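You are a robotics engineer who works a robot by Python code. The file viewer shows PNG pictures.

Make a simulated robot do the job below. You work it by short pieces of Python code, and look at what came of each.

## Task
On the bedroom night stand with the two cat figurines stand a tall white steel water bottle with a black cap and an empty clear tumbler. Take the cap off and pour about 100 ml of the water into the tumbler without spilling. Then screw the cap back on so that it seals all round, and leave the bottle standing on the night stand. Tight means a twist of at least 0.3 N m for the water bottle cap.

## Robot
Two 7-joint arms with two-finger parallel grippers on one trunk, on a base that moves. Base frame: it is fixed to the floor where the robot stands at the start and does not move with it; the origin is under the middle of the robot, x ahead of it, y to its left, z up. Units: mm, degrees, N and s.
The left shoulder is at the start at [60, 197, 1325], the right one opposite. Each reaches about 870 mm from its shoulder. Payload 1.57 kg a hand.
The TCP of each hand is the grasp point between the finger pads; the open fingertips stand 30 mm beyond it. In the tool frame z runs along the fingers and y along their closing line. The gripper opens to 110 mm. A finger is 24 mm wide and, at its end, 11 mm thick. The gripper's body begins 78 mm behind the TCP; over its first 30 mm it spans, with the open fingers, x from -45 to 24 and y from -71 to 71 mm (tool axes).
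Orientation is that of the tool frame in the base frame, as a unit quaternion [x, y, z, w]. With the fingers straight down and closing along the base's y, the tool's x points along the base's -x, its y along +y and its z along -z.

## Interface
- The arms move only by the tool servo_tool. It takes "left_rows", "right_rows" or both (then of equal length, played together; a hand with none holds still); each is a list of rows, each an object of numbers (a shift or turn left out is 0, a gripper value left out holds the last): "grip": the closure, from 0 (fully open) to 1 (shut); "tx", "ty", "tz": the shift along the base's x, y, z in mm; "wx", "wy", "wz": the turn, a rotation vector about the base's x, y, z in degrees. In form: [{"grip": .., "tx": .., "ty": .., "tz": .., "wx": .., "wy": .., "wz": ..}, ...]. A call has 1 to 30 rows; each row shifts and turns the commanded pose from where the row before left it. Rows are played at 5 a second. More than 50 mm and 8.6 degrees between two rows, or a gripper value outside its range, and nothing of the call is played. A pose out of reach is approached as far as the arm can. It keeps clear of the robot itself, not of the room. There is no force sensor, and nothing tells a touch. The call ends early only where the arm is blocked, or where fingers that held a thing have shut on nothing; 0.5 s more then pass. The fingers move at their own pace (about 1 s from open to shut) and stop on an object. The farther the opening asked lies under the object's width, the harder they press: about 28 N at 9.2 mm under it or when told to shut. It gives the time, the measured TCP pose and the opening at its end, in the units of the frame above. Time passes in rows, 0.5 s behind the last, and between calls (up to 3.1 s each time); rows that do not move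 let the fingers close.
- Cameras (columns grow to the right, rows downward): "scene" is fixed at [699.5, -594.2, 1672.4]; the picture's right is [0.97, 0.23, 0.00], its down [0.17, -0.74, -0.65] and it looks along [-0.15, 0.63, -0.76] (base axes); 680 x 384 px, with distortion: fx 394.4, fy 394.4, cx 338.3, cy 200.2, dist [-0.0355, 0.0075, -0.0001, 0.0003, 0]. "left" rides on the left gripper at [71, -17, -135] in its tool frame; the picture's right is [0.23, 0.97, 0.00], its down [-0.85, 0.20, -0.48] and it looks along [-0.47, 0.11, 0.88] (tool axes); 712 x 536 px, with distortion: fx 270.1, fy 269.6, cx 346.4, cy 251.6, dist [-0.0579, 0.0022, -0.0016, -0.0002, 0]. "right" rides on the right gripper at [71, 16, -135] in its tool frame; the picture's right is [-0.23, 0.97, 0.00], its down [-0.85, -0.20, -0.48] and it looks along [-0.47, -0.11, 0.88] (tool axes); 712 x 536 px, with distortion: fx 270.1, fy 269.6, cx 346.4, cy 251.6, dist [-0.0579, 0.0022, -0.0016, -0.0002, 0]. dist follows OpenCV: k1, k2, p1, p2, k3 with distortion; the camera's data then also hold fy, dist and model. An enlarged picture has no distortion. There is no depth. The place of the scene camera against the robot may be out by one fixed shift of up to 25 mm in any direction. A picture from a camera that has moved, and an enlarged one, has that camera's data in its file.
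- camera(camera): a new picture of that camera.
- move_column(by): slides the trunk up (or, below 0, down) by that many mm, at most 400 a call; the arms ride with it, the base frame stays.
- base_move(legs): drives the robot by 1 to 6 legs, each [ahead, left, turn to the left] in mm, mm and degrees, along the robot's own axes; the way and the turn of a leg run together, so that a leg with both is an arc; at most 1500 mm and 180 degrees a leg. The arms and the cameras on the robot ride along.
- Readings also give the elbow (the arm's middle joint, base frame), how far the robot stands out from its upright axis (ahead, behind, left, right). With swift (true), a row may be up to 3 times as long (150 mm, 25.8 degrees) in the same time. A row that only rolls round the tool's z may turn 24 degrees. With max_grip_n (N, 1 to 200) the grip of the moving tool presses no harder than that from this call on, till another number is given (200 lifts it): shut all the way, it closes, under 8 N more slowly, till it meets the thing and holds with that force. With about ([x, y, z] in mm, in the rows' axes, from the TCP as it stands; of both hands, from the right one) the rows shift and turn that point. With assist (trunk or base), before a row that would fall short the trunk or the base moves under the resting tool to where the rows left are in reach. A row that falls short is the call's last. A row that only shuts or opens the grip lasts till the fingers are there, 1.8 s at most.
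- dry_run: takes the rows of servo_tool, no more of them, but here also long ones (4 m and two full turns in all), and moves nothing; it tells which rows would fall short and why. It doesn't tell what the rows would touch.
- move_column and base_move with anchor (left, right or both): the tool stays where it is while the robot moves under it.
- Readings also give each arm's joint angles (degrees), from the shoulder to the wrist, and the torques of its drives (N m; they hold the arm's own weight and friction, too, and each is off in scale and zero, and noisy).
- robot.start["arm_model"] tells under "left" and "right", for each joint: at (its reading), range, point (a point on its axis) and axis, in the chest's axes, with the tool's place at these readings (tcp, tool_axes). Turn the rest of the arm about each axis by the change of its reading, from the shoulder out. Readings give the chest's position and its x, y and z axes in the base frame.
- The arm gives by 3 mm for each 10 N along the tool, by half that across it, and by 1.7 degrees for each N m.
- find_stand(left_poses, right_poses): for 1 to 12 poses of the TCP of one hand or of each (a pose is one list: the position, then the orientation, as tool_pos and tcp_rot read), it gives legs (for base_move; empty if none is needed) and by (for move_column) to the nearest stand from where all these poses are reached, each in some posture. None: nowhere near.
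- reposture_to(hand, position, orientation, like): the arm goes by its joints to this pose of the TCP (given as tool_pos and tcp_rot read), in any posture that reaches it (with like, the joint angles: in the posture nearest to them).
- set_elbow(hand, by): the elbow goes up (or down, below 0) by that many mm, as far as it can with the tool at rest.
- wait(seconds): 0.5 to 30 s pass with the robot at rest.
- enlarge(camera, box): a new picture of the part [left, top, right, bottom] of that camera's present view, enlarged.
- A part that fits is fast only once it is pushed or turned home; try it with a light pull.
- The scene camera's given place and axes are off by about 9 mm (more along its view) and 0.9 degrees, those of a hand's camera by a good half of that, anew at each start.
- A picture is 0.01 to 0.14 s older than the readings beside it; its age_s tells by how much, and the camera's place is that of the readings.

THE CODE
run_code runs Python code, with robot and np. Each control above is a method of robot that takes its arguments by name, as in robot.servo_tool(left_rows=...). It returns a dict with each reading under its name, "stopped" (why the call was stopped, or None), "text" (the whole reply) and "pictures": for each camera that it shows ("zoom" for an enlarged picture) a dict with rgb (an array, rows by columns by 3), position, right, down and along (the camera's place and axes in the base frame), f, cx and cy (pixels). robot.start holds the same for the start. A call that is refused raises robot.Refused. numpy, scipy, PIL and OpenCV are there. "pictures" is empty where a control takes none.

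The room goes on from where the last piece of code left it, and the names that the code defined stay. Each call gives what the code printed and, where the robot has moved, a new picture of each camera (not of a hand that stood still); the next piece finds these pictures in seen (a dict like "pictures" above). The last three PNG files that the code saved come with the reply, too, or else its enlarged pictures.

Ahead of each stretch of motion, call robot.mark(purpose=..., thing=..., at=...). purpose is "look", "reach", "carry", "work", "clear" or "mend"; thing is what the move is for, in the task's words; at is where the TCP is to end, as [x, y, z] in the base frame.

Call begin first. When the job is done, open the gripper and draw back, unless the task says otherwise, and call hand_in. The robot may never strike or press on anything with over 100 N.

Request:
begin()

```text
The code runs in /workdir/runs/start0.
time: 0.0
left_tool_pos: [422.3, 157.3, 1248.3]
left_tcp_rot: [0.0, 1.0, 0.0, -0.001]
left_gripper_width: 109.9
left_joint angles: [-5.7, 8.5, 0.8, 113.5, -0.1, 57.9, 6.5]
left_joint torques: [0.41, -9.19, -0.13, -5.96, -0.04, 0.0, 0.0]
left_elbow: [142.1, 187.3, 1629.2]
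right_tool_pos: [389.5, -225.0, 1177.9]
right_tcp_rot: [0.0, 1.0, 0.0, -0.001]
right_gripper_width: 110.3
right_joint angles: [1.8, 10.5, -3.4, 126.4, 0.9, 43.1, -5.7]
right_joint torques: [-0.29, -8.5, -0.22, -4.83, -0.04, 0.16, 0.03]
right_elbow: [150.0, -202.2, 1621.4]
trunk travel left (down, up): [-820.0, 170.0]
robot x, y, heading: [0.6, 0.6, -0.1]
stands out: [467.0, 313.0, 305.0, 296.0]
chest position: [0.6, -0.5, 1324.9]
chest axes: [[1.0, 0.0, -0.0017], [0.0, 1.0, 0.0002], [0.0017, -0.0002, 1.0]]
at 0 s; pictures: scene, right, left
```

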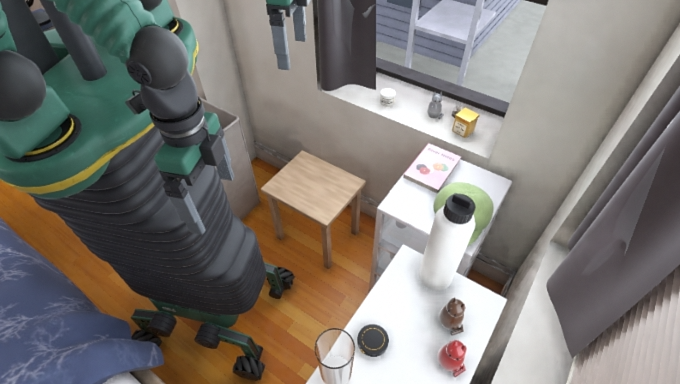

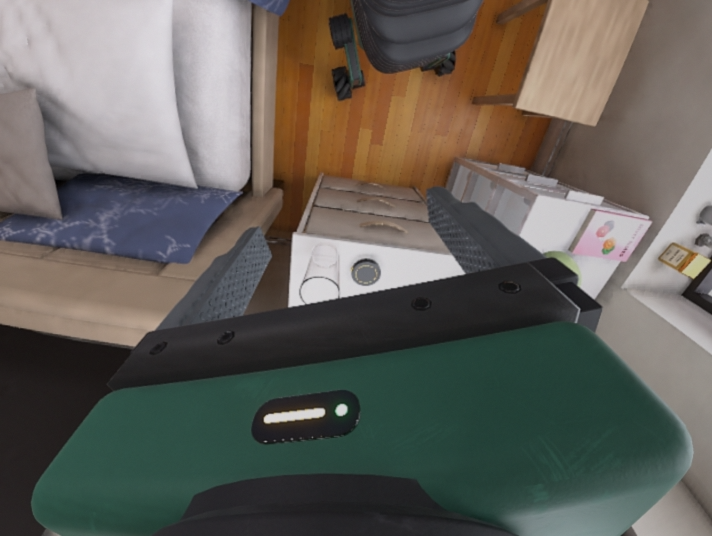

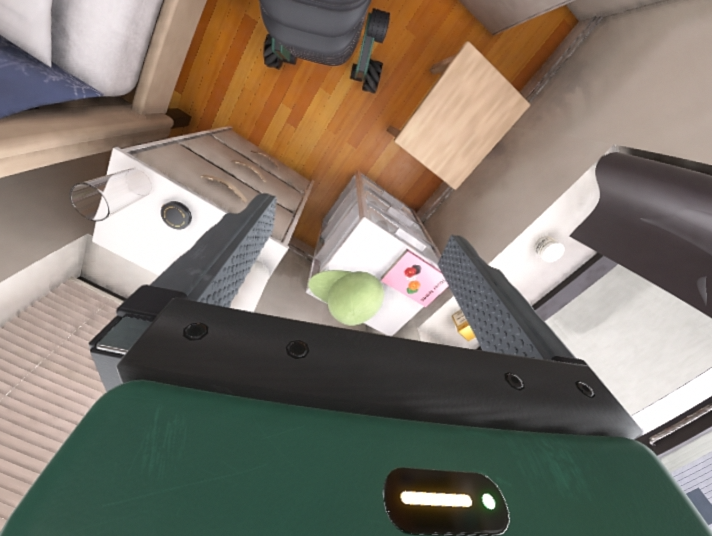

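```python
from PIL import Image
import json
s=robot.start
print(s.keys())
print(json.dumps(s['arm_model'],default=lambda o: np.array(o).tolist()))
for k,p in s['pictures'].items():
    print(k,{a:(b if a!='rgb' else b.shape) for a,b in p.items()})
z1=robot.enlarge(camera='scene',box=[290,170,530,384])
print(z1['text'])
Image.fromarray(z1['pictures']['zoom']['rgb']).save('a.png')
z2=robot.enlarge(camera='right',box=[270,160,490,320])
Image.fromarray(z2['pictures']['zoom']['rgb']).save('b.png')
z3=robot.enlarge(camera='left',box=[50,110,330,320])
Image.fromarray(z3['pictures']['zoom']['rgb']).save('c.png')
for z in (z1,z2,z3):
    print({a:(b if a!='rgb' else b.shape) for a,b in z['pictures']['zoom'].items()})
```

```text
dict_keys(['stopped', 'text', 'time', 'left_tool_pos', 'left_tcp_rot', 'left_gripper_width', 'left_joint angles', 'left_joint torques', 'left_elbow', 'right_tool_pos', 'right_tcp_rot', 'right_gripper_width', 'right_joint angles', 'right_joint torques', 'right_elbow', 'trunk travel left (down, up)', 'robot x, y, heading', 'stands out', 'chest position', 'chest axes', 'pictures', 'arm_model'])
{"left": {"at": [-5.7, 8.53, 0.78, 113.48, -0.14, 57.94, 6.54], "range": [[-129.0, 129.0], [-18.0, 155.0], [-147.0, 147.0], [2.0, 147.0], [-164.0, 164.0], [-115.0, 115.0], [-172.0, 172.0]], "point": [[57.9, 197.5, -99.0], [57.7, 197.5, 1.0], [71.3, 196.1, 93.2], [137.9, 189.0, 303.1], [240.1, 177.4, 280.9], [417.5, 157.0, 169.6], [417.7, 157.0, 99.6]], "axis": [[-0.0017, 0.0002, 1.0], [0.0993, 0.9951, 0.0], [-0.1459, 0.0145, -0.9892], [0.1126, 0.9936, -0.002], [-0.8433, 0.0967, 0.5287], [0.1139, 0.9935, 0.0001], [-0.0025, 0.0002, 1.0]], "slides": [false, false, false, false, false, false, false], "tcp": [418.1, 157.0, -73.4], "tool_axes": [[-1.0, 0.0, -0.0025], [0.0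, 1.0, -0.0002], [0.0025, -0.0002, -1.0]]}, "right": {"at": [1.76, 10.46, -3.35, 126.38, 0.95, 43.14, -5.74], "range": [[-129.0, 129.0], [-18.0, 155.0], [-147.0, 147.0], [2.0, 147.0], [-164.0, 164.0], [-115.0, 115.0], [-172.0, 172.0]], "point": [[57.9, -196.9, -98.9], [57.7, -196.9, 1.1], [74.5, -197.4, 92.8], [148.3, -201.7, 300.3], [241.6, -210.5, 252.5], [385.1, -224.8, 99.4], [385.3, -224.8, 29.4]], "axis": [[0.0017, -0.0002, -1.0], [0.0307, 0.9995, -0.0002], [0.1798, -0.0054, 0.9837], [0.0882, 0.996, -0.0107], [0.6821, -0.0682, -0.728], [0.1001, 0.995, 0.0006], [0.0025, 0.0004, -1.0]], "slides": [false, false, false, false, false, false, false], "tcp": [385.8, -224.7, -143.6], "tool_axes": [[-1.0, 0.0, -0.0025], [0.0, 1.0, 0.0004], [0.0025, 0.0004, -1.0]]}}
scene {'position': array([ 699.5, -594.2, 1672.4]), 'right': array([0.9741, 0.2263, 0.    ]), 'down': array([ 0.1727, -0.7433, -0.6463]), 'along': array([-0.1463,  0.6295, -0.7631]), 'f': 394.4, 'cx': 338.3, 'cy': 200.2, 'fy': 394.4, 'dist': array([-0.0355,  0.0075, -0.0001,  0.0003,  0.    ]), 'model': 'radial', 'age_s': 0.041, 'rgb': (384, 680, 3)}
right {'position': array([ 320.1, -208.4, 1313. ]), 'right': array([2.266e-01, 9.740e-01, 9.000e-04]), 'down': array([ 0.856 , -0.1995,  0.4768]), 'along': array([ 0.4646, -0.1073, -0.879 ]), 'f': 270.1, 'cx': 346.4, 'cy': 251.6, 'fy': 269.6, 'dist': array([-0.0579,  0.0022, -0.0016, -0.0002,  0.    ]), 'model': 'radial', 'age_s': 0.045, 'rgb': (536, 712, 3)}
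left {'position': array([ 349.7,  140. , 1384.3]), 'right': array([-2.266e-01,  9.739e-01,  2.000e-04]), 'down': array([0.8556, 0.1989, 0.4779]), 'along': array([ 0.4654,  0.1085, -0.8784]), 'f': 270.1, 'cx': 346.4, 'cy': 251.6, 'fy': 269.6, 'dist': array([-0.0579,  0.0022, -0.0016, -0.0002,  0.    ]), 'model': 'radial', 'age_s': 0.043, 'rgb': (536, 712, 3)}
1.77 times; it has an f, cx and cy of its own
{'position': array([ 699.5, -594.2, 1672.4]), 'right': array([0.9741, 0.2263, 0.    ]), 'down': array([ 0.1727, -0.7433, -0.6463]), 'along': array([-0.1463,  0.6295, -0.7631]), 'f': 699.7, 'cx': 210.6, 'cy': 53.8, 'age_s': 0.041, 'rgb': (385, 680, 3)}
{'position': array([ 320.1, -208.4, 1313. ]), 'right': array([2.266e-01, 9.740e-01, 9.000e-04]), 'down': array([ 0.856 , -0.1995,  0.4768]), 'along': array([ 0.4646, -0.1073, -0.879 ]), 'f': 858.1, 'cx': 245.2, 'cy': 306.8, 'age_s': 0.045, 'rgb': (539, 712, 3)}
{'position': array([ 349.7,  140. , 1384.3]), 'right': array([-2.266e-01,  9.739e-01,  2.000e-04]), 'down': array([0.8556, 0.1989, 0.4779]), 'along': array([ 0.4654,  0.1085, -0.8784]), 'f': 618.7, 'cx': 749.5, 'cy': 361.5, 'age_s': 0.043, 'rgb': (539, 712, 3)}
at 0 s; pictures: a.png, b.png, c.png
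```

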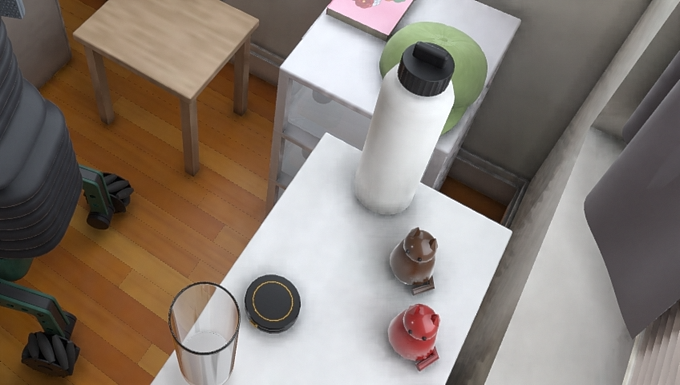

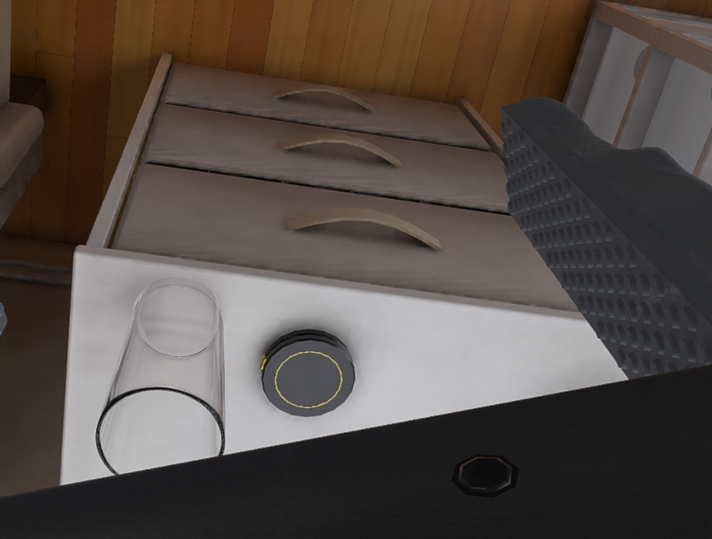

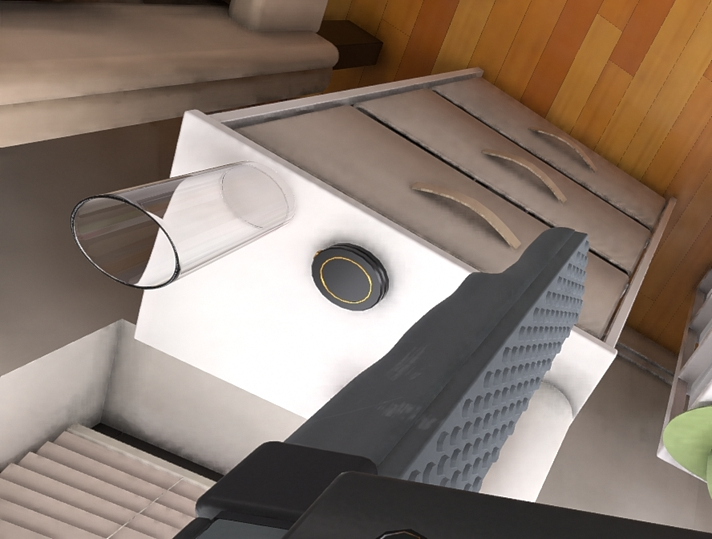

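```python
import cv2
from scipy.spatial.transform import Rotation as Rot
def ray(p,u,v):
    if 'dist' in p:
        K=np.array([[p['f'],0,p['cx']],[0,p.get('fy',p['f']),p['cy']],[0,0,1]])
        x,y=cv2.undistortPoints(np.array([[[u,v]]],float),K,np.array(p['dist']))[0,0]
    else:
        x=(u-p['cx'])/p['f'];y=(v-p['cy'])/p['f']
    d=x*np.array(p['right'])+y*np.array(p['down'])+np.array(p['along'])
    return np.array(p['position'],float),d/np.linalg.norm(d)
def proj(p,X):
    X=np.atleast_2d(np.array(X,float))-np.array(p['position'])
    c=np.stack([X@np.array(p['right']),X@np.array(p['down']),X@np.array(p['along'])],1)
    if 'dist' in p:
        K=np.array([[p['f'],0,p['cx']],[0,p.get('fy',p['f']),p['cy']],[0,0,1]])
        return cv2.projectPoints(c,np.zeros(3),np.zeros(3),K,np.array(p['dist']))[0][:,0]
    return np.stack([c[:,0]/c[:,2]*p['f']+p['cx'],c[:,1]/c[:,2]*p['f']+p['cy']],1)
def tri(*rs):
    A=np.zeros((3,3));b=np.zeros(3)
    for o,d in rs:
        M=np.eye(3)-np.outer(d,d);A+=M;b+=M@o
    X=np.linalg.solve(A,b)
    return X,[np.linalg.norm(np.cross(X-o,d)) for o,d in rs]
def onz(r,z):
    o,d=r;return o+d*(z-o[2])/d[2]
def zoom(cam,box,name):
    p=robot.enlarge(camera=cam,box=box)['pictures']['zoom']
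    Image.fromarray(p['rgb']).save(name)
    return p
np.set_printoptions(precision=2,suppress=True)
Z1,Z2,Z3=[z['pictures']['zoom'] for z in (z1,z2,z3)]
print('puck',tri(ray(Z1,272.5,300),ray(Z2,308.5,380),ray(Z3,346,280)))
print('puck',tri(ray(Z2,308.5,380),ray(Z3,346,280)))
print('corner',tri(ray(Z2,76,248),ray(Z3,186,111)))
print('corner2',tri(ray(Z1,326,132),ray(Z3,617,351)))
S1=zoom('scene',[400,185,510,300],'a.png')
S2=zoom('scene',[425,187,495,230],'b.png')
S3=zoom('scene',[290,310,410,384],'c.png')
```

```text
puck (array([ 695.59, -237.6 ,  744.79]), [np.float64(7.7292408949607), np.float64(6.35123349980609), np.float64(5.2737404540340735)])
puck (array([ 699.33, -243.88,  733.57]), [np.float64(3.361812164269939), np.float64(3.3618121642697516)])
corner (array([ 553.45, -393.92,  719.11]), [np.float64(1.8329365080349203), np.float64(1.8329365080350397)])
corner2 (array([731.82,  65.9 , 719.43]), [np.float64(7.650879443641152), np.float64(7.650879443641289)])
at 0 s; pictures: a.png, b.png, c.png
```

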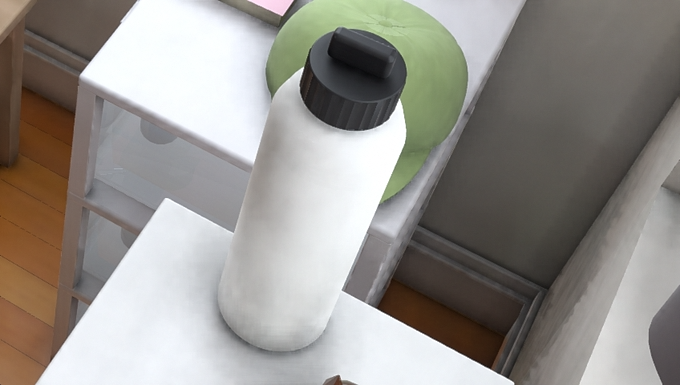

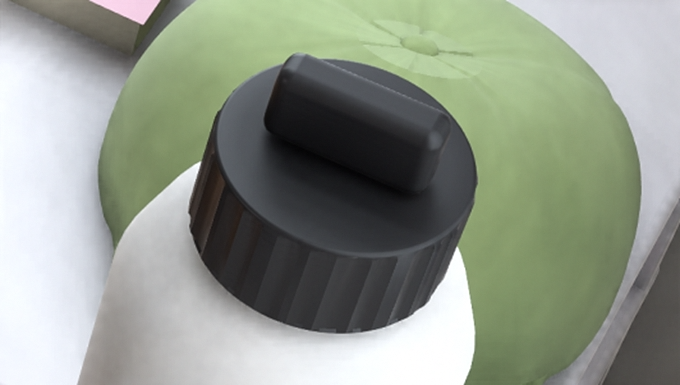

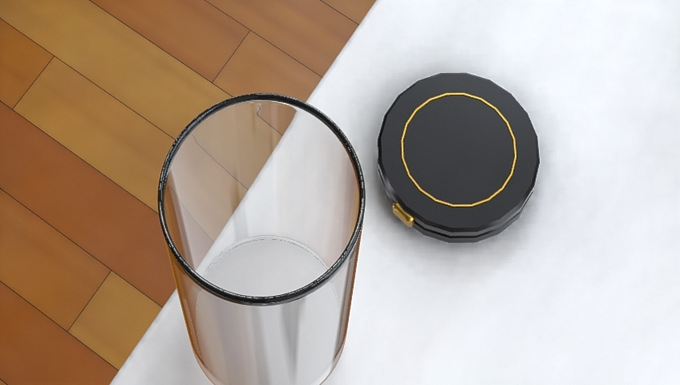

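```python
S4=zoom('scene',[250,110,520,270],'a.png')
R4=zoom('right',[440,80,700,280],'b.png')
L4=zoom('left',[280,30,560,340],'c.png')
```

```text
at 0 s; pictures: a.png, b.png, c.png
```

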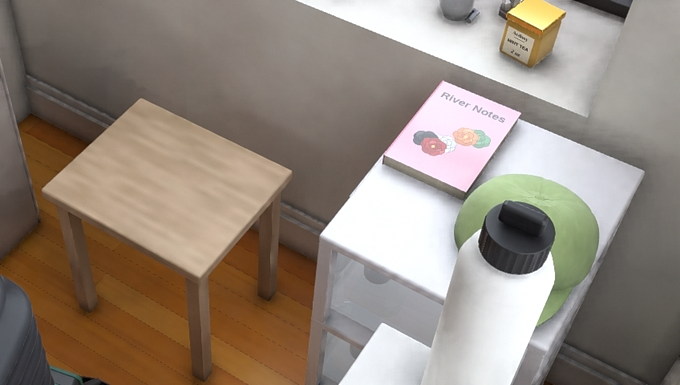

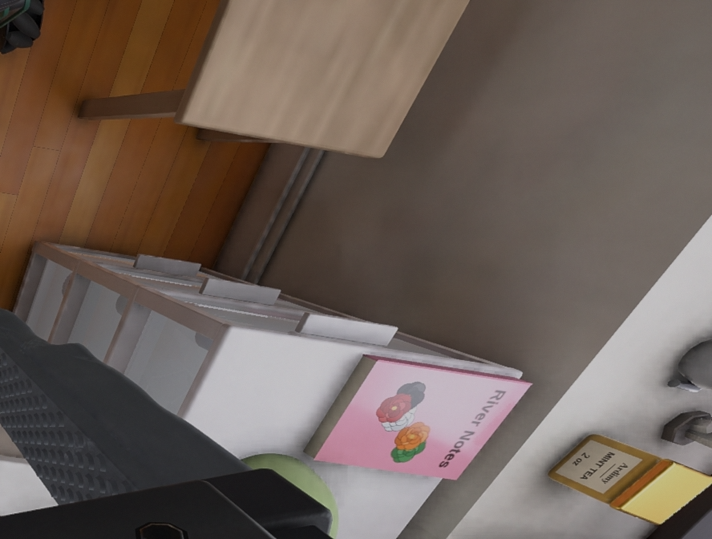

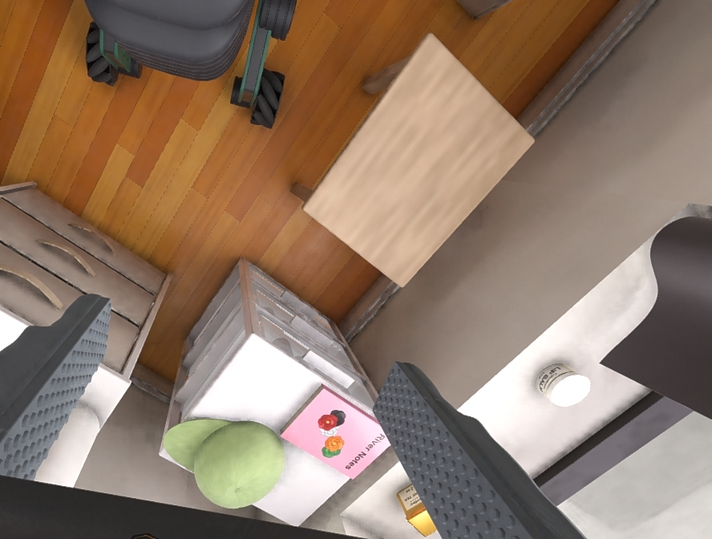

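```python
from scipy.optimize import least_squares
obs={
'stA':[('s',S4,200,277),('r',R4,181,122),('l',L4,303,208)],
'stB':[('s',S4,292,172),('r',R4,383,157),('l',L4,402,288)],
'stC':[('s',S4,141,98),('l',L4,535,140)],
'stD':[('s',S4,42,190),('l',L4,431,33)],
'b1':[('s',S4,443,81),('r',R4,532,383)],
'b2':[('s',S4,521,112),('r',R4,456,479),('l',L4,352,478)],
'b3':[('s',S4,383,155),('r',R4,377,358),('l',L4,325,388)],
'b4':[('s',S4,466,192),('r',R4,314,458),('l',L4,283,436)],
'dr':[('s',S4,320,236),('r',R4,228,326),('l',L4,252,333)],
'red':[('s',S4,433,147),('r',R4,393,410),('l',L4,327,422)],
'org':[('s',S4,465,137),('r',R4,413,439),('l',L4,335,444)],
'puck':[('s',Z1,272.5,300),('r',Z2,308.5,380),('l',Z3,346,280)],
'n1':[('r',Z2,76,248),('l',Z3,186,111)],
'n2':[('s',Z1,326,132),('l',Z3,617,351)],
}
def corr(p,c):
    q=dict(p);R=Rot.from_rotvec(np.radians(c[3:])).as_matrix()
    q['position']=np.array(p['position'])+c[:3]
    for k in('right','down','along'):q[k]=R@np.array(p[k])
    return q
names=list(obs)
X0=np.array([tri(*[ray(p,u,v) for _,p,u,v in obs[n]])[0] for n in names])
ci={'s':0,'r':1,'l':2}
def res(x):
    C=x[:18].reshape(3,6);X=x[18:].reshape(-1,3);r=[]
    for i,n in enumerate(names):
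        for c,p,u,v in obs[n]:
            r+=list((proj(corr(p,C[ci[c]]),X[i])[0]-[u,v])/1.0)
    r+=list(C[0]/[10,10,10,.55,.55,.55])+list(C[1]/[3,3,3,.3,.3,.3])+list(C[2]/[3,3,3,.3,.3,.3])
    g=lambda n:X[names.index(n)]
    r+=[(g('stA')[2]-g(k)[2])/1 for k in('stB','stC','stD')]+[(g('n1')[2]-g('n2')[2])/1]+[(g('b1')[2]-g(k)[2])/1 for k in('b2','b3','b4','red','org')]
    return np.array(r)
sol=least_squares(res,np.r_[np.zeros(18),X0.ravel()])
C=sol.x[:18].reshape(3,6);print(C,sol.cost)
for n,X in zip(names,sol.x[18:].reshape(-1,3)):print(n,X)
print(sol.fun)
S5=zoom('scene',[140,120,260,245],'a.png')
S6=zoom('scene',[240,0,340,80],'b.png')
for P in(S5,S6):print(P['f'],P['cx'],P['cy'])
for sy in(-1,1):
    X=np.array(s['right_tool_pos'])+[0,sy*60.5,-30];print(proj(S5,X),proj(corr(S5,C[0]),X))
    X=np.array(s['left_tool_pos'])+[0,sy*60.5,-30];print(proj(S6,X),proj(corr(S6,C[0]),X))
```

```text
[[ 2.91 -9.9   3.37 -0.07  0.54 -0.1 ]
 [-1.48  1.9   3.9   0.24  0.23  0.25]
 [ 1.22 -1.01 -4.2   0.05 -0.35 -0.1 ]] 23.748377465327916
stA [425.99 329.93 367.21]
stB [536.49 613.09 367.3 ]
stC [196.71 747.88 367.2 ]
stD [ 86.6  465.86 367.1 ]
b1 [774.54 604.16 647.07]
b2 [900.   553.45 647.3 ]
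b3 [699.77 416.21 646.69]
b4 [826.59 368.66 646.33]
dr [630.91 256.46 623.19]
red [773.52 448.58 647.46]
org [820.76 482.01 647.67]
puck [ 695.85 -238.31  740.43]
n1 [ 553.92 -390.29  718.75]
n2 [730.68  61.74 718.44]
[-0.24  1.04  0.66 -0.68 -0.54  1.1   0.33 -0.79 -0.67  0.28  0.75 -0.72
 -0.35  0.    0.02  0.31 -0.2  -0.53 -0.36  0.08 -0.31 -0.27 -0.05  0.27
 -0.48  1.06 -0.19  0.36  1.46  0.52 -0.09 -0.15  0.64  0.56 -0.92 -0.91
 -0.45 -0.71  0.74  0.77 -1.64 -0.64 -0.18  0.81  0.67  0.58  0.08 -0.74
  0.85  0.09 -0.26 -0.72  0.23 -0.15  1.67 -0.44 -0.5  -1.49 -0.08 -0.37
  0.78 -0.38 -0.13 -0.8  -0.51  0.46 -0.44  0.78  0.9  -0.87 -1.61  0.27
  0.04  1.35  0.29 -0.99  0.34 -0.13  0.98 -0.19 -0.49  0.63  1.3   0.81
  0.76  0.84  0.41 -0.34 -1.4   0.18 -1.17 -0.33 -0.09  0.02  0.11  0.31
 -0.23  0.37  0.73 -0.39 -0.61]
1202.8 765.1 247.0
1856.1 569.8 952.5
[[328.82 352.24]] [[342.78 344.3 ]]
[[313.2  347.38]] [[321.63 345.63]]
[[421.22 189.98]] [[431.98 185.  ]]
[[391.54 212.84]] [[397.93 212.39]]
at 0 s; pictures: a.png, b.png
```

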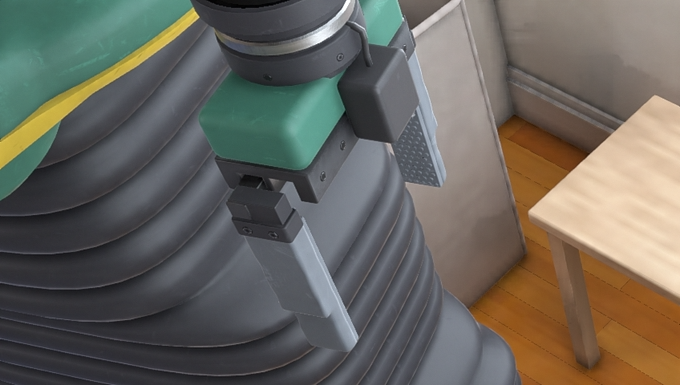

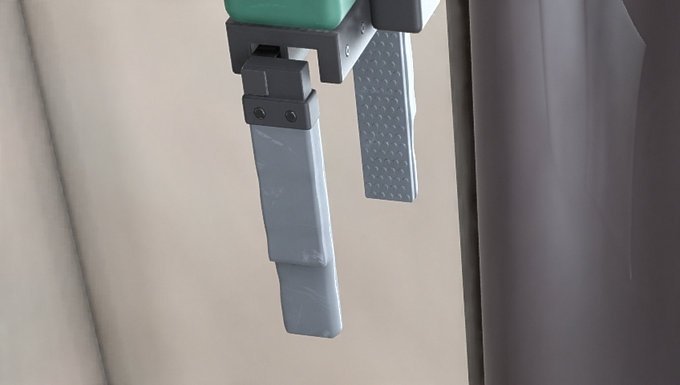

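```python
known=[(S5,np.array(s['right_tool_pos'])+[0,-65,-30],330,349),(S5,np.array(s['right_tool_pos'])+[0,55,-30],423,184),
(S6,np.array(s['left_tool_pos'])+[0,-65,-30],310,336),(S6,np.array(s['left_tool_pos'])+[0,55,-30],389,200)]
def res2(x):
    r=list(res(x))
    for P,X,u,v in known:r+=list((proj(corr(P,x[:6]),X)[0]-[u,v])/3)
    return np.array(r)
sol=least_squares(res2,sol.x)
C=sol.x[:18].reshape(3,6);print(C,sol.cost,sol.fun[-8:])
PT=dict(zip(names,sol.x[18:].reshape(-1,3)))
for n in PT:print(n,PT[n])
zt=(PT['n1'][2]+PT['n2'][2])/2
cs=lambda p:corr(p,C[0]);cr=lambda p:corr(p,C[1]);cl=lambda p:corr(p,C[2])
print('n3',onz(ray(cs(Z1),512,231),zt),'n4',onz(ray(cl(Z3),135,338),zt))
def circfit(obsl,x0,fixz=None):
    def f(x):
        z=x[2] if fixz is None else fixz
        return [np.linalg.norm(onz(ray(p,u,v),z)[:2]-x[:2])-x[3] for p,pts in obsl for u,v in pts]+[0 if fixz is None else x[2]-fixz]
    r=least_squares(f,x0);return r.x,np.abs(r.fun).max()
rimS=[(262,94),(159,198),(262,304),(365,200),(186,128),(335,126),(190,274),(335,270)]
rimR=[(160,387),(96,437),(226,440),(112,401),(208,403)]
rimL=[(71,218),(97,196),(180,268),(150,289),(145,213),(100,269)]
print('rim',circfit([(cs(S3),rimS),(cr(Z2),rimR),(cl(Z3),rimL)],[630,-340,860,37]))
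print('tbase',circfit([(cr(Z2),[(177,284),(138,318),(177,356),(217,320)]),(cl(Z3),[(221,185),(243,164),(288,207),(265,229)])],[630,-340,730,30]))
print('bottle base',circfit([(cs(S1),[(219,300),(230,330),(255,346),(285,351),(310,343),(325,326)])],[790,-15,zt,37],zt+3))
print('cats',onz(ray(cs(Z1),412,268),zt+15),onz(ray(cs(Z1),411,338),zt+15))
```

```text
[[ 3.57 -6.54 -5.87 -0.08  0.58 -0.15]
 [-0.1   2.45  2.35  0.06  0.23  0.15]
 [ 2.86 -1.83 -7.47 -0.11 -0.38 -0.21]] 28.284919102938737 [ 0.13 -0.98 -0.48  0.36  0.62  0.17  0.08  1.08]
stA [428.2  325.46 367.84]
stB [538.43 606.44 367.92]
stC [201.09 741.11 367.82]
stD [ 91.08 461.29 367.72]
b1 [774.74 597.09 646.73]
b2 [899.38 546.64 646.99]
b3 [700.51 410.99 646.31]
b4 [826.46 363.44 646.04]
dr [632.04 252.55 622.66]
red [773.78 442.93 647.11]
org [820.7  475.98 647.35]
puck [ 695.67 -239.9   741.46]
n1 [ 554.35 -391.73  719.13]
n2 [730.83  58.51 718.72]
n3 [1017.72  -54.43  718.93] n4 [ 840.69 -504.89  718.93]
rim (array([ 626.11, -330.19,  883.19,   39.98]), np.float64(1.898959439511792))
tbase (array([ 625.43, -329.56,  732.45,   32.27]), np.float64(1.593960878981548))
bottle base (array([829.63, -26.76, 721.93,  43.66]), np.float64(1.2454066417781462))
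cats [ 875.79 -150.43  733.93] [ 878.56 -246.64  733.93]
at 0 s; pictures: none, as the robot has not moved
```

```python
def axdist(r,c):
    o,d=r;n=np.array([-d[1],d[0]]);n/=np.linalg.norm(n);return abs((np.array(c)-o[:2])@n)
side=[(220,285),(232,243),(268,112),(327,322),(343,288),(380,205),(404,146)]
basep=[(230,330),(255,346),(285,351),(310,343)]
captop=[(217,140),(232,96),(280,66),(400,74),(460,125),(477,185),(445,235),(370,257),(290,238),(235,190)]
capbot=[(192,240),(230,295),(290,326),(350,332),(410,314)]
def f(x):
    c=x[:2];r=[axdist(ray(cs(S1),*p),c)-x[2] for p in side]
    r+=[np.linalg.norm(onz(ray(cs(S1),*p),zt+3)[:2]-c)-(x[2]-1.5) for p in basep]
    r+=[np.linalg.norm(onz(ray(cs(S2),*p),x[3])[:2]-c)-x[5]+.5 for p in captop]
    r+=[np.linalg.norm(onz(ray(cs(S2),*p),x[4])[:2]-c)-x[5] for p in capbot]
    return r
r=least_squares(f,[829,-27,42,1000,975,30]);print(r.x,r.fun)
B=r.x
def circ(c,z,rad,n=60):
    a=np.linspace(0,2*np.pi,n);return np.stack([c[0]+rad*np.cos(a),c[1]+rad*np.sin(a),np.full(n,z)],1)
def overlay(p,curves,name,col=(255,0,0)):
    im=p['rgb'].copy()
    for c in curves:
        cv2.polylines(im,[np.round(proj(p,c)*16).astype(np.int32)],False,col,1,cv2.LINE_AA,4)
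    Image.fromarray(im).save(name)
overlay(cs(S1),[circ(B,zt+3,B[2]),circ(B,B[3],B[5]),circ(B,B[4],B[5]),circ(B,B[4]-25,B[2])],'a.png')
overlay(cl(Z3),[circ(B,zt+3,B[2]),circ(B,zt+100,B[2])],'b.png')
for z in(10,15,20,25):print(z,onz(ray(cs(S2),293,62),B[3]+z),onz(ray(cs(S2),442,122),B[3]+z))
P0=s['pictures']
for n,(u,v,z) in {'wheelR':(250,378,0),'wheelL':(285,297,0),'bed':(150,372,350),'sill':(553,240,900)}.items():print(n,onz(ray(cs(P0['scene']),u,v),z))
for n,(u,v,z) in {'wheelR':(342,99,50),'wheelL':(445,75,50),'bed':(275,100,350),'bed2':(275,20,350),'bed3':(275,185,350),'blanket':(288,5,300)}.items():print(n,onz(ray(cr(P0['right']),u,v),z))
S7=zoom('scene',[440,0,680,384],'c.png')
```

```text
[ 829.97  -27.63   44.51 1025.55  996.21   30.74] [-0.56 -0.49  0.61 -0.78  0.18  0.97  0.15  1.51 -0.38 -0.8  -0.42 -0.38
 -0.36 -0.48  0.76  0.06  0.1   0.05  0.38  0.4  -0.37  0.26  0.47  0.14
 -0.46 -0.55]
10 [ 815.02  -10.04 1035.55] [ 849.68  -21.54 1035.55]
15 [ 814.13  -14.72 1040.55] [ 848.51  -26.13 1040.55]
20 [ 813.24  -19.4  1045.55] [ 847.35  -30.72 1045.55]
25 [ 812.36  -24.08 1050.55] [ 846.19  -35.31 1050.55]
wheelR [ 232.27 -222.29    0.  ]
wheelL [261.14 150.93   0.  ]
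bed [   6.68 -359.45  350.  ]
sill [1070.89   20.41  900.  ]
wheelR [ 280.26 -214.06   50.  ]
wheelL [284.08 211.68  50.  ]
bed [ 243.27 -419.24  350.  ]
bed2 [  44.54 -351.61  350.  ]
bed3 [ 502.08 -510.69  350.  ]
blanket [   4.02 -309.73  300.  ]
at 0 s; pictures: a.png, b.png, c.png
```

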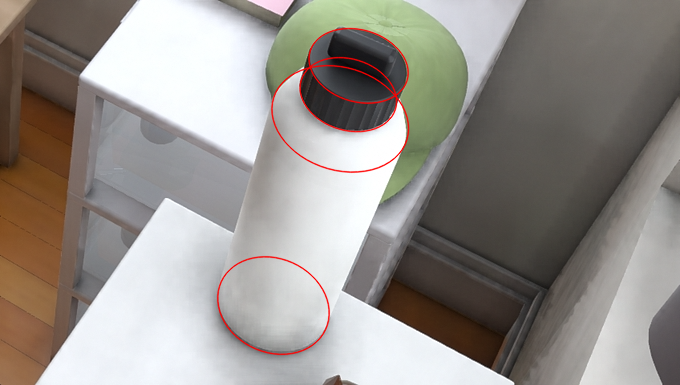

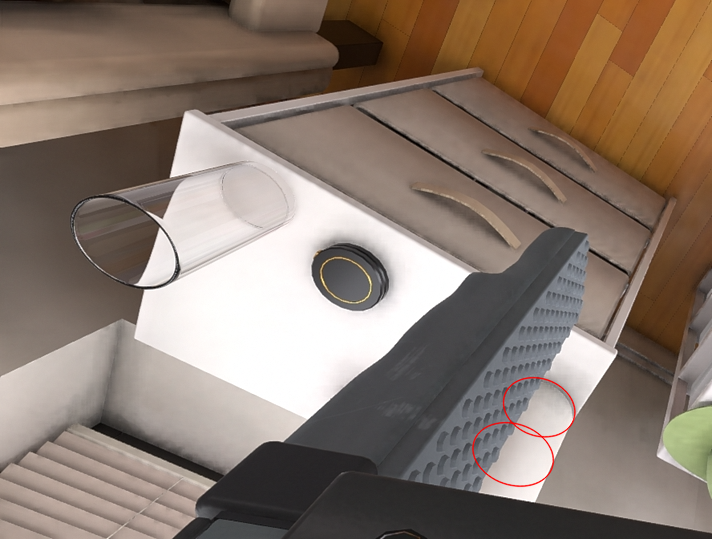

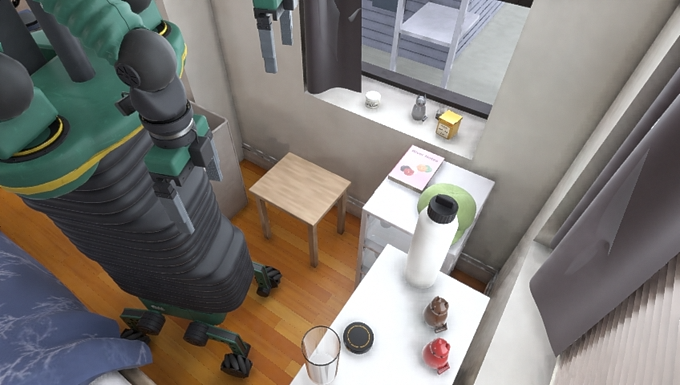

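```python
AM=s['arm_model']
def fk(hand,q,pts=False):
    m=AM[hand];R=np.eye(3);t=np.zeros(3);P=[]
    for i in range(7):
        p=np.array(m['point'][i]);a=np.array(m['axis'][i]);a=a/np.linalg.norm(a)
        P.append(R@p+t)
        Ri=Rot.from_rotvec(a*np.radians(q[i]-m['at'][i])).as_matrix()
        t=R@(p-Ri@p)+t;R=R@Ri
    X=R@np.array(m['tcp'])+t;O=R@np.array(m['tool_axes']).T
    return (X,O,np.array(P)) if pts else (X,O)
def ik(hand,X,R,q0):
    rg=np.array(AM[hand]['range'])
    def f(q):
        x,o=fk(hand,q)
        return np.r_[x-X,np.degrees(Rot.from_matrix(o@R.as_matrix().T).as_rotvec())*5,0.01*(q-q0)]
    r=least_squares(f,np.clip(q0,rg[:,0]+.1,rg[:,1]-.1),bounds=(rg[:,0],rg[:,1]));return r.x,np.linalg.norm(r.fun[:6])
def Rside(psi,tilt=0):
    p=np.radians(psi);z=np.array([np.cos(p),np.sin(p),0]);x=np.array([0,0,-1.])
    return Rot.from_matrix(np.stack([x,np.cross(z,x),z],1))*Rot.from_euler('z',tilt,degrees=True)
def Rdown(yaw):return Rot.from_euler('z',yaw,degrees=True)*Rot.from_quat([0,1,0,0])
LP=[([830,-28,839],Rside(-25)),([730,19,839],Rside(-25)),([700,-170,870],Rside(-25,70)),([700,-160,920],Rside(-25,88))]
RP=[([830,-28,1030],Rdown(-145)),([830,-28,1110],Rdown(180))]
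print(robot.find_stand(left_poses=[list(p)+list(r.as_quat()) for p,r in LP],right_poses=[list(p)+list(r.as_quat()) for p,r in RP])['text'])
for ch in([230,0,1325],[230,0,1200],[250,-20,1200],[250,-20,1150]):
    print(ch)
    for p,r in LP:print(' L',*ik('left',np.array(p)-ch,r,np.array([0,100,0,90,0,-90,0.])))
    for (p,r),j in zip(RP,(160,-160)):print(' R',*ik('right',np.array(p)-ch,r,np.array([-18,50,0,60,0,60,j])))
for n,(u,v,z) in {'rearwheel':(146,330,40),'frontwheel':(248,366,40),'FL':(280,282,40)}.items():print(n,onz(ray(cs(P0['scene']),u,v),z))
```

```text
legs: [[300.0, 0.0, 0.0]]
by: -100.0
[230, 0, 1325]
 L [-19.18 121.27   2.5   47.21  -7.26 -78.25  -0.64] 0.004447604766769257
 L [ -16.38  117.96    1.84   73.04   -9.64 -100.5    -3.4 ] 0.001238496809714304
 L [-47.67 112.37   7.04  64.94  19.85 -89.75 -76.94] 0.003568679515950773
 L [-51.09 101.33   1.89  81.38  25.75 -93.16 -88.45] 0.0030044894742124705
 R [-17.59  65.06  -0.55  60.88   0.67  54.16 161.97] 0.0002736533121920112
 R [ -17.09   56.6     0.42   61.7    -0.34   61.8  -162.52] 0.00019560739128789983
[230, 0, 1200]
 L [-16.76  93.42   4.17  86.63  -8.46 -89.36  -4.09] 0.00019064003485374666
 L [ -15.42   94.54    2.37  105.61  -10.35 -109.35   -5.84] 0.0007716869426125273
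 L [-48.99  87.42   4.83  96.62  24.25 -95.56 -72.71] 0.002391170351352483
 L [-53.37  77.99  -0.29 107.16  28.39 -94.31 -85.26] 0.0028546098382478797
 R [-17.59  52.97  -0.58  59.94   0.55  67.18 162.04] 0.0004190757622871954
 R [ -17.14   49.07    0.34   52.2    -0.21   78.81 -162.6 ] 0.0014381045746589664
[250, -20, 1200]
 L [-15.52  93.     3.05  91.78  -9.65 -94.12  -3.77] 0.00027013929774349454
 L [ -14.5    95.71    0.6   108.88  -11.57 -113.96   -5.34] 0.0009029126115161566
 L [ -49.13   87.44    5.06  101.77   24.69 -100.37  -70.73] 0.0022778441756995953
 L [-53.62  78.09   0.19 112.22  29.05 -99.03 -83.13] 0.002750674904382871
 R [-20.17  50.08  -0.52  65.4    0.5   64.6  164.63] 0.00020128090701714544
 R [ -19.61   45.66    0.52   58.39   -0.33   76.04 -159.94] 0.0007005472153846629
[250, -20, 1150]
 L [-14.8   83.81   3.71 101.76  -9.81 -94.77  -4.54] 0.000692165760029637
 L [ -13.58   86.88    1.22  118.99  -12.54 -115.     -6.6 ] 0.001272888133846815
 L [ -49.25   78.25    5.06  110.8    25.62 -100.16  -70.56] 0.0024025446231898838
 L [-53.77  68.68   0.05 119.96  29.06 -97.5  -83.81] 0.002991397804165346
 R [-20.12  46.92  -0.45  61.71   0.41  71.46 164.69] 0.00037607390758982116
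 R [ -19.65   44.91    0.5    50.52   -0.3    84.66 -159.97] 0.001722650711598905
rearwheel [-264.38 -149.02   40.  ]
frontwheel [ 219.06 -189.56   40.  ]
FL [225.99 199.85  40.  ]
at 0 s; pictures: scene
```

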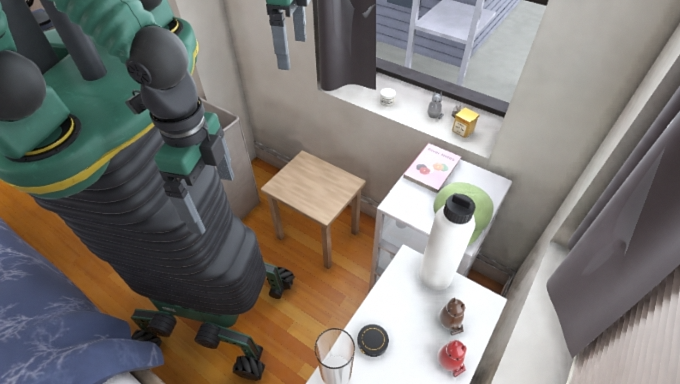

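```python
def show(r):
    global last
    last=r
    print('t',r['time'],'stopped',r['stopped'])
    for h in('left','right'):
        if h+'_tool_pos' in r:print(h,r[h+'_tool_pos'],r[h+'_tcp_rot'],'w',r[h+'_gripper_width'],'\n  q',r[h+'_joint angles'],'\n  tau',r[h+'_joint torques'],'elbow',r[h+'_elbow'])
    print('chest',r.get('chest position'),r.get('robot x, y, heading'))
robot.mark(purpose='reach',thing='water bottle',at=[642,157,1248])
r=robot.base_move(legs=[[220,0,0]]);show(r);print(r['text'])
```

```text
t 2.2 stopped None
left [641.3, 156.5, 1247.6] [0.001, 1.0, 0.0, -0.003] w 109.9 
  q [-5.7, 8.6, 0.8, 113.3, -0.1, 58.1, 6.5] 
  tau [0.38, -9.7, 0.12, -5.75, -0.02, 0.05, -0.02] elbow [359.5, 185.9, 1626.8]
right [608.7, -226.3, 1177.2] [0.001, 1.0, 0.001, -0.002] w 110.3 
  q [1.7, 10.5, -3.3, 126.3, 1.0, 43.3, -5.7] 
  tau [-0.38, -9.23, -0.2, -4.72, -0.03, 0.17, 0.03] elbow [369.2, -201.9, 1625.5]
chest [221.8, 0.3, 1324.0] [214.8, -0.3, -0.1]
time: 2.2
left_tool_pos: [641.3, 156.5, 1247.6]
left_tcp_rot: [0.001, 1.0, 0.0, -0.003]
left_gripper_width: 109.9
left_joint angles: [-5.7, 8.6, 0.8, 113.3, -0.1, 58.1, 6.5]
left_joint torques: [0.38, -9.7, 0.12, -5.75, -0.02, 0.05, -0.02]
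left_elbow: [359.5, 185.9, 1626.8]
right_tool_pos: [608.7, -226.3, 1177.2]
right_tcp_rot: [0.001, 1.0, 0.001, -0.002]
right_gripper_width: 110.3
right_joint angles: [1.7, 10.5, -3.3, 126.3, 1.0, 43.3, -5.7]
right_joint torques: [-0.38, -9.23, -0.2, -4.72, -0.03, 0.17, 0.03]
right_elbow: [369.2, -201.9, 1625.5]
trunk travel left (down, up): [-820.0, 170.0]
robot x, y, heading: [214.8, -0.3, -0.1]
stands out: [470.0, 331.0, 305.0, 296.0]
chest position: [221.8, 0.3, 1324.0]
chest axes: [[1.0, -0.0016, -0.0033], [0.0016, 1.0, 0.0002], [0.0033, -0.0002, 1.0]]
at 2 s; pictures: scene, right, left
```

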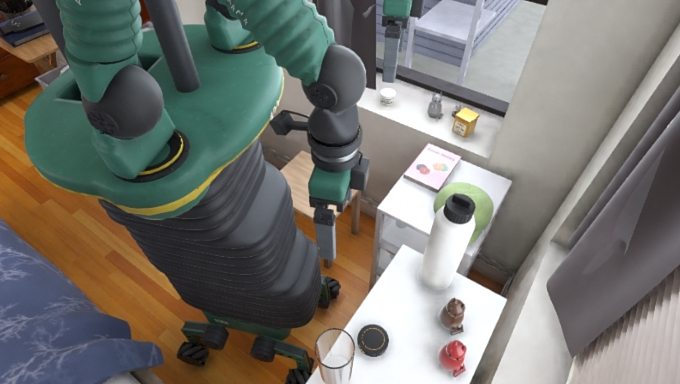

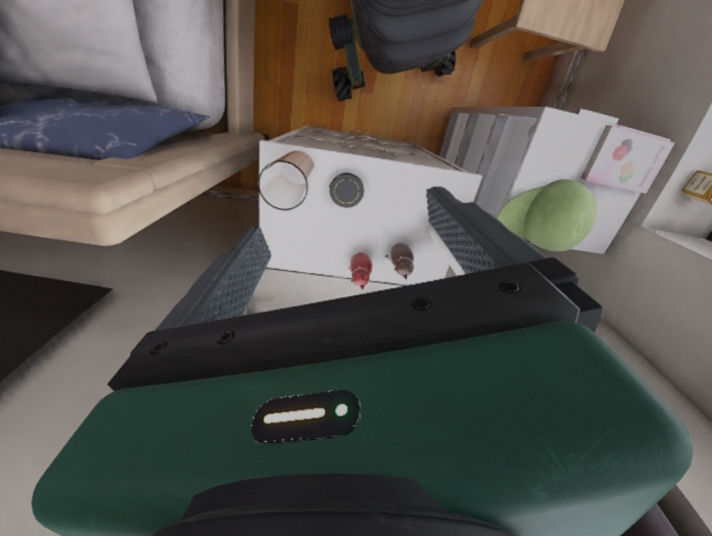

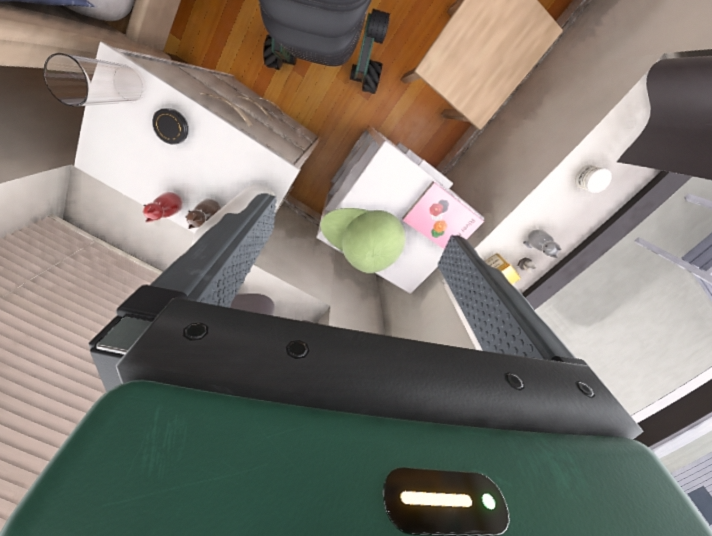

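```python
R5=zoom('right',[245,100,490,295],'a.png')
L5=zoom('left',[35,35,320,245],'b.png')
R6=zoom('right',[240,135,370,220],'c.png')
st1=r
```

```text
at 2 s; pictures: a.png, b.png, c.png
```

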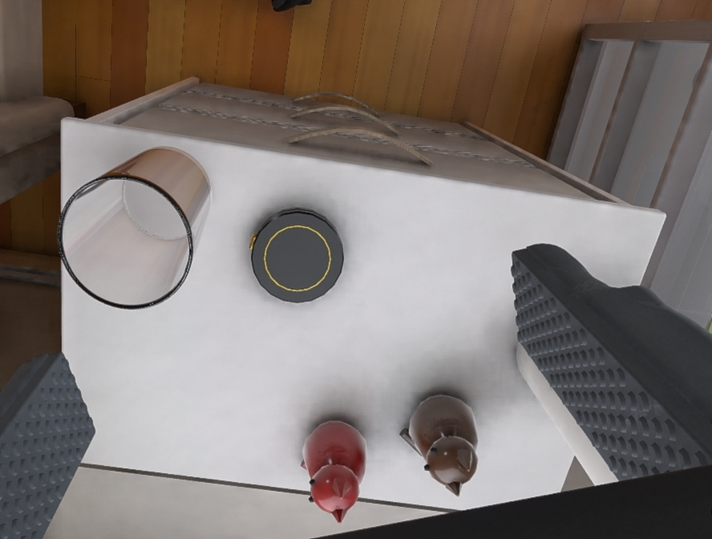

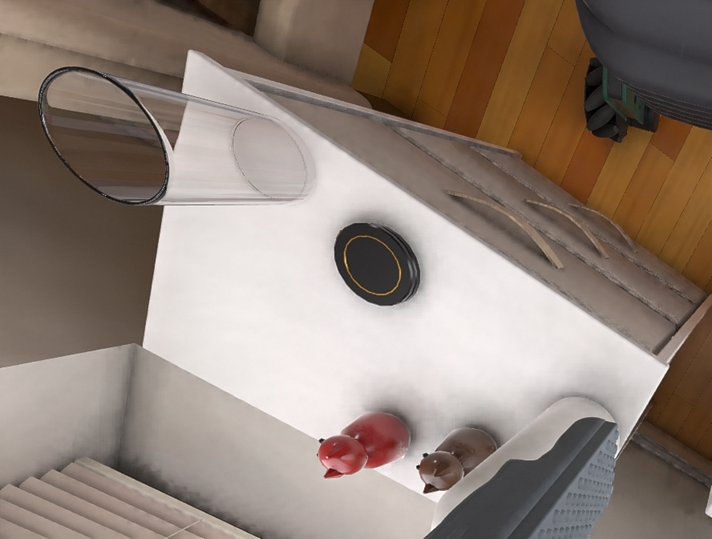

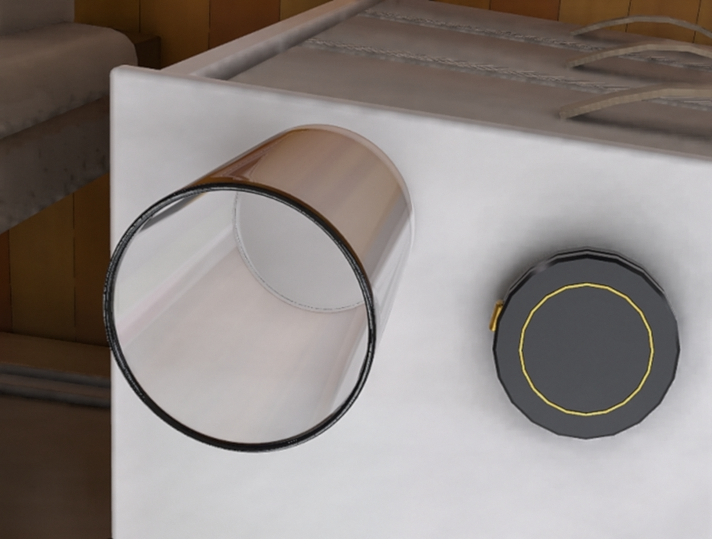

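```python
obs['puck']+=[('r',R5,297.5,258),('l',L5,372,265)]
obs['n1']+=[('r',R5,61,119),('l',L5,189,50)]
obs['n2']+=[('r',R5,666,214),('l',L5,668,367)]
obs['n4']=[('l',Z3,135,338),('l',L5,142,347)]
names=list(obs)
sol=least_squares(res2,np.r_[sol.x,840,-505,719])
C=sol.x[:18].reshape(3,6);print(C,sol.cost,sol.fun[-8:])
PT=dict(zip(names,sol.x[18:].reshape(-1,3)))
for n in('puck','n1','n2','n4'):print(n,PT[n])
zt=(PT['n1'][2]+PT['n2'][2])/2
rimR6=[(225,183),(103,305),(255,452),(377,325),(140,216),(320,215),(150,412),(345,412)]
rimL5=[(38,102),(72,66),(169,172),(138,205)]
print('rim',circfit([(cs(S3),rimS),(cr(Z2),rimR),(cl(Z3),rimL),(cr(R6),rimR6),(cl(L5),rimL5)],[630,-340,860,37]))
print('tbase',circfit([(cr(Z2),[(177,284),(138,318),(177,356),(217,320)]),(cl(Z3),[(221,185),(243,164),(288,207),(265,229)]),(cr(R6),[(235,215),(262,280),(325,311)]),(cl(L5),[(232,143),(258,117),(306,175),(283,200)])],[630,-340,730,30]))
rr=least_squares(f,B);B=rr.x;print(B)
print('bottle silhouettes',[axdist(ray(cr(R5),*p),B[:2]) for p in[(524,380),(593,484)]],[axdist(ray(cl(L5),*p),B[:2]) for p in[(545,409),(460,481)]],[axdist(ray(cl(Z3),*p),B[:2]) for p in[(570,424),(538,495)]])

def pose(h,r=None):
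    r=r or last
    return np.array(r[h+'_tool_pos'],float),Rot.from_quat(r[h+'_tcp_rot'])
CMD={h:pose(h) for h in('left','right')}
def ease(n,k=2):
    w=np.array([min(1,(i+1)/(k+1),(n-i)/(k+1)) for i in range(n)]);return np.cumsum(w)/w.sum()
def line(a,b,n,k=2,rv=None):
    rv=(b[1]*a[1].inv()).as_rotvec() if rv is None else np.radians(rv)
    return [(a[0]+(np.array(b[0])-a[0])*u,Rot.from_rotvec(rv*u)*a[1]) for u in ease(n,k)]
def rows(a,path,grip=None):
    out=[]
    for i,b in enumerate(path):
        d=b[0]-a[0];w=np.degrees((b[1]*a[1].inv()).as_rotvec())
        o=dict(zip(('tx','ty','tz','wx','wy','wz'),map(float,np.r_[d,w])))
        g=grip[i] if isinstance(grip,list) else grip
        if g is not None:o['grip']=float(g)
        out.append(o);a=b
    return out
def go(L=None,R=None,gl=None,gr=None,dry=False,quiet=False,**kw):
    a={}
    if L:a['left_rows']=rows(CMD['left'],L,gl)
    if R:a['right_rows']=rows(CMD['right'],R,gr)
    if dry:
        print(robot.dry_run(**a)['text']);return
    r=robot.servo_tool(**a,**kw)
    if L:CMD['left']=L[-1]
    if R:CMD['right']=R[-1]
    global last
    last=r
    if not quiet or r['stopped']:
        show(r)
        for h in('left','right'):
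            p=pose(h);print(h,'err',p[0]-CMD[h][0],np.degrees((p[1]*CMD[h][1].inv()).as_rotvec()))
    return r
PSI=-25;ad=np.array([np.cos(np.radians(PSI)),np.sin(np.radians(PSI)),0])
G=np.array([B[0],B[1],zt+120])
Lp=line(CMD['left'],(G-115*ad,Rside(PSI)),20)
Rp=line(CMD['right'],(np.array([B[0],B[1],B[3]+85]),Rdown(-145)),20)
go(Lp,Rp,dry=True)
```

```text
[[-2.25 -6.99 -7.5   0.03  0.34 -0.43]
 [-0.27  2.85  2.89  0.12  0.02 -0.16]
 [ 2.62 -3.35 -7.61 -0.09 -0.72 -0.5 ]] 36.27959398567855 [ 0.4  -0.55 -0.37  0.52  0.52 -0.04 -0.32  0.88]
puck [ 694.54 -240.6   746.82]
n1 [ 554.09 -391.35  724.63]
n2 [733.23  55.6  724.19]
n4 [ 834.29 -500.05  731.22]
rim (array([ 624.7 , -330.39,  887.3 ,   39.9 ]), np.float64(1.9288428588298885))
tbase (array([ 625.08, -330.03,  737.02,   32.32]), np.float64(2.2506363154161413))
[ 829.35  -30.19   44.3  1028.46  999.39   30.65]
bottle silhouettes [np.float64(45.74444519357436), np.float64(45.38530474313861)] [np.float64(46.08424666922273), np.float64(45.10072431456819)] [np.float64(43.10065266105974), np.float64(42.801782124188954)]
left hand would fall short: row 20 (row 20: the arm would meet the robot's body; short by 8.0 mm and 2.0 degrees; the last pose is in reach with the trunk moved by -50.0 mm; with assist the robot looks for a place from which the rows are in reach)
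at 2 s; pictures: scene
```

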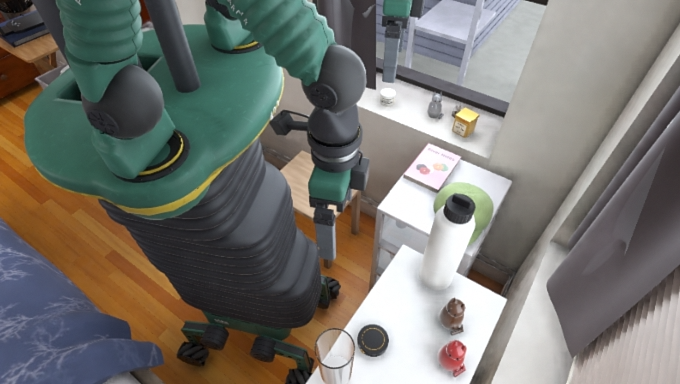

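```python
robot.mark(purpose='reach',thing='water bottle',at=[641,156,1148])
r=robot.move_column(by=-100);show(r)
CMD={h:pose(h) for h in('left','right')}
G=np.array([B[0],B[1],842.])
Lp=line(CMD['left'],(G-112*ad,Rside(PSI)),20)
Rp=line(CMD['right'],(np.array([B[0],B[1],B[3]+85]),Rdown(-145)),20)
go(Lp,Rp,dry=True)
T=np.array([625,-330.3]);pd=np.array([ad[1],-ad[0],0]);print(pd)
def pourpose(th,lipz,off=0,Lh=182,rl=26):
    R=Rside(PSI,th);lip=np.array([T[0],T[1],lipz])+off*pd
    return lip-R.apply([-Lh,-rl,0]),R
print(pourpose(70,915)[0],Rside(PSI,70).apply([-1,0,0]))
go(Lp+[(G,Rside(PSI)),(G+[0,0,50],Rside(PSI)),pourpose(40,1000),pourpose(60,930),pourpose(70,915),pourpose(88,910)],dry=True)
```

```text
t 4.0 stopped None
left [639.7, 156.3, 1149.9] [0.002, 1.0, 0.0, -0.001] w 109.9 
  q [-6.1, 8.6, 0.3, 113.4, -0.1, 58.1, 6.4] 
  tau [0.34, -9.06, 0.0, -5.79, -0.02, -0.14, 0.01] elbow [356.6, 189.6, 1528.3]
right [607.1, -223.7, 1078.9] [0.001, 1.0, 0.001, -0.001] w 110.3 
  q [1.5, 10.6, -3.5, 126.2, 1.0, 43.2, -5.7] 
  tau [-0.12, -8.07, -0.13, -4.97, 0.01, 0.03, 0.0] elbow [367.4, -203.0, 1524.7]
chest [218.3, -0.1, 1224.6] [214.9, -0.3, -0.1]
every row is in reach
[-0.42 -0.91  0.  ]
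[ 701.04 -167.24  877.18] [-0.4  -0.85  0.34]
every row is in reach
at 4 s; pictures: scene, right, left
```

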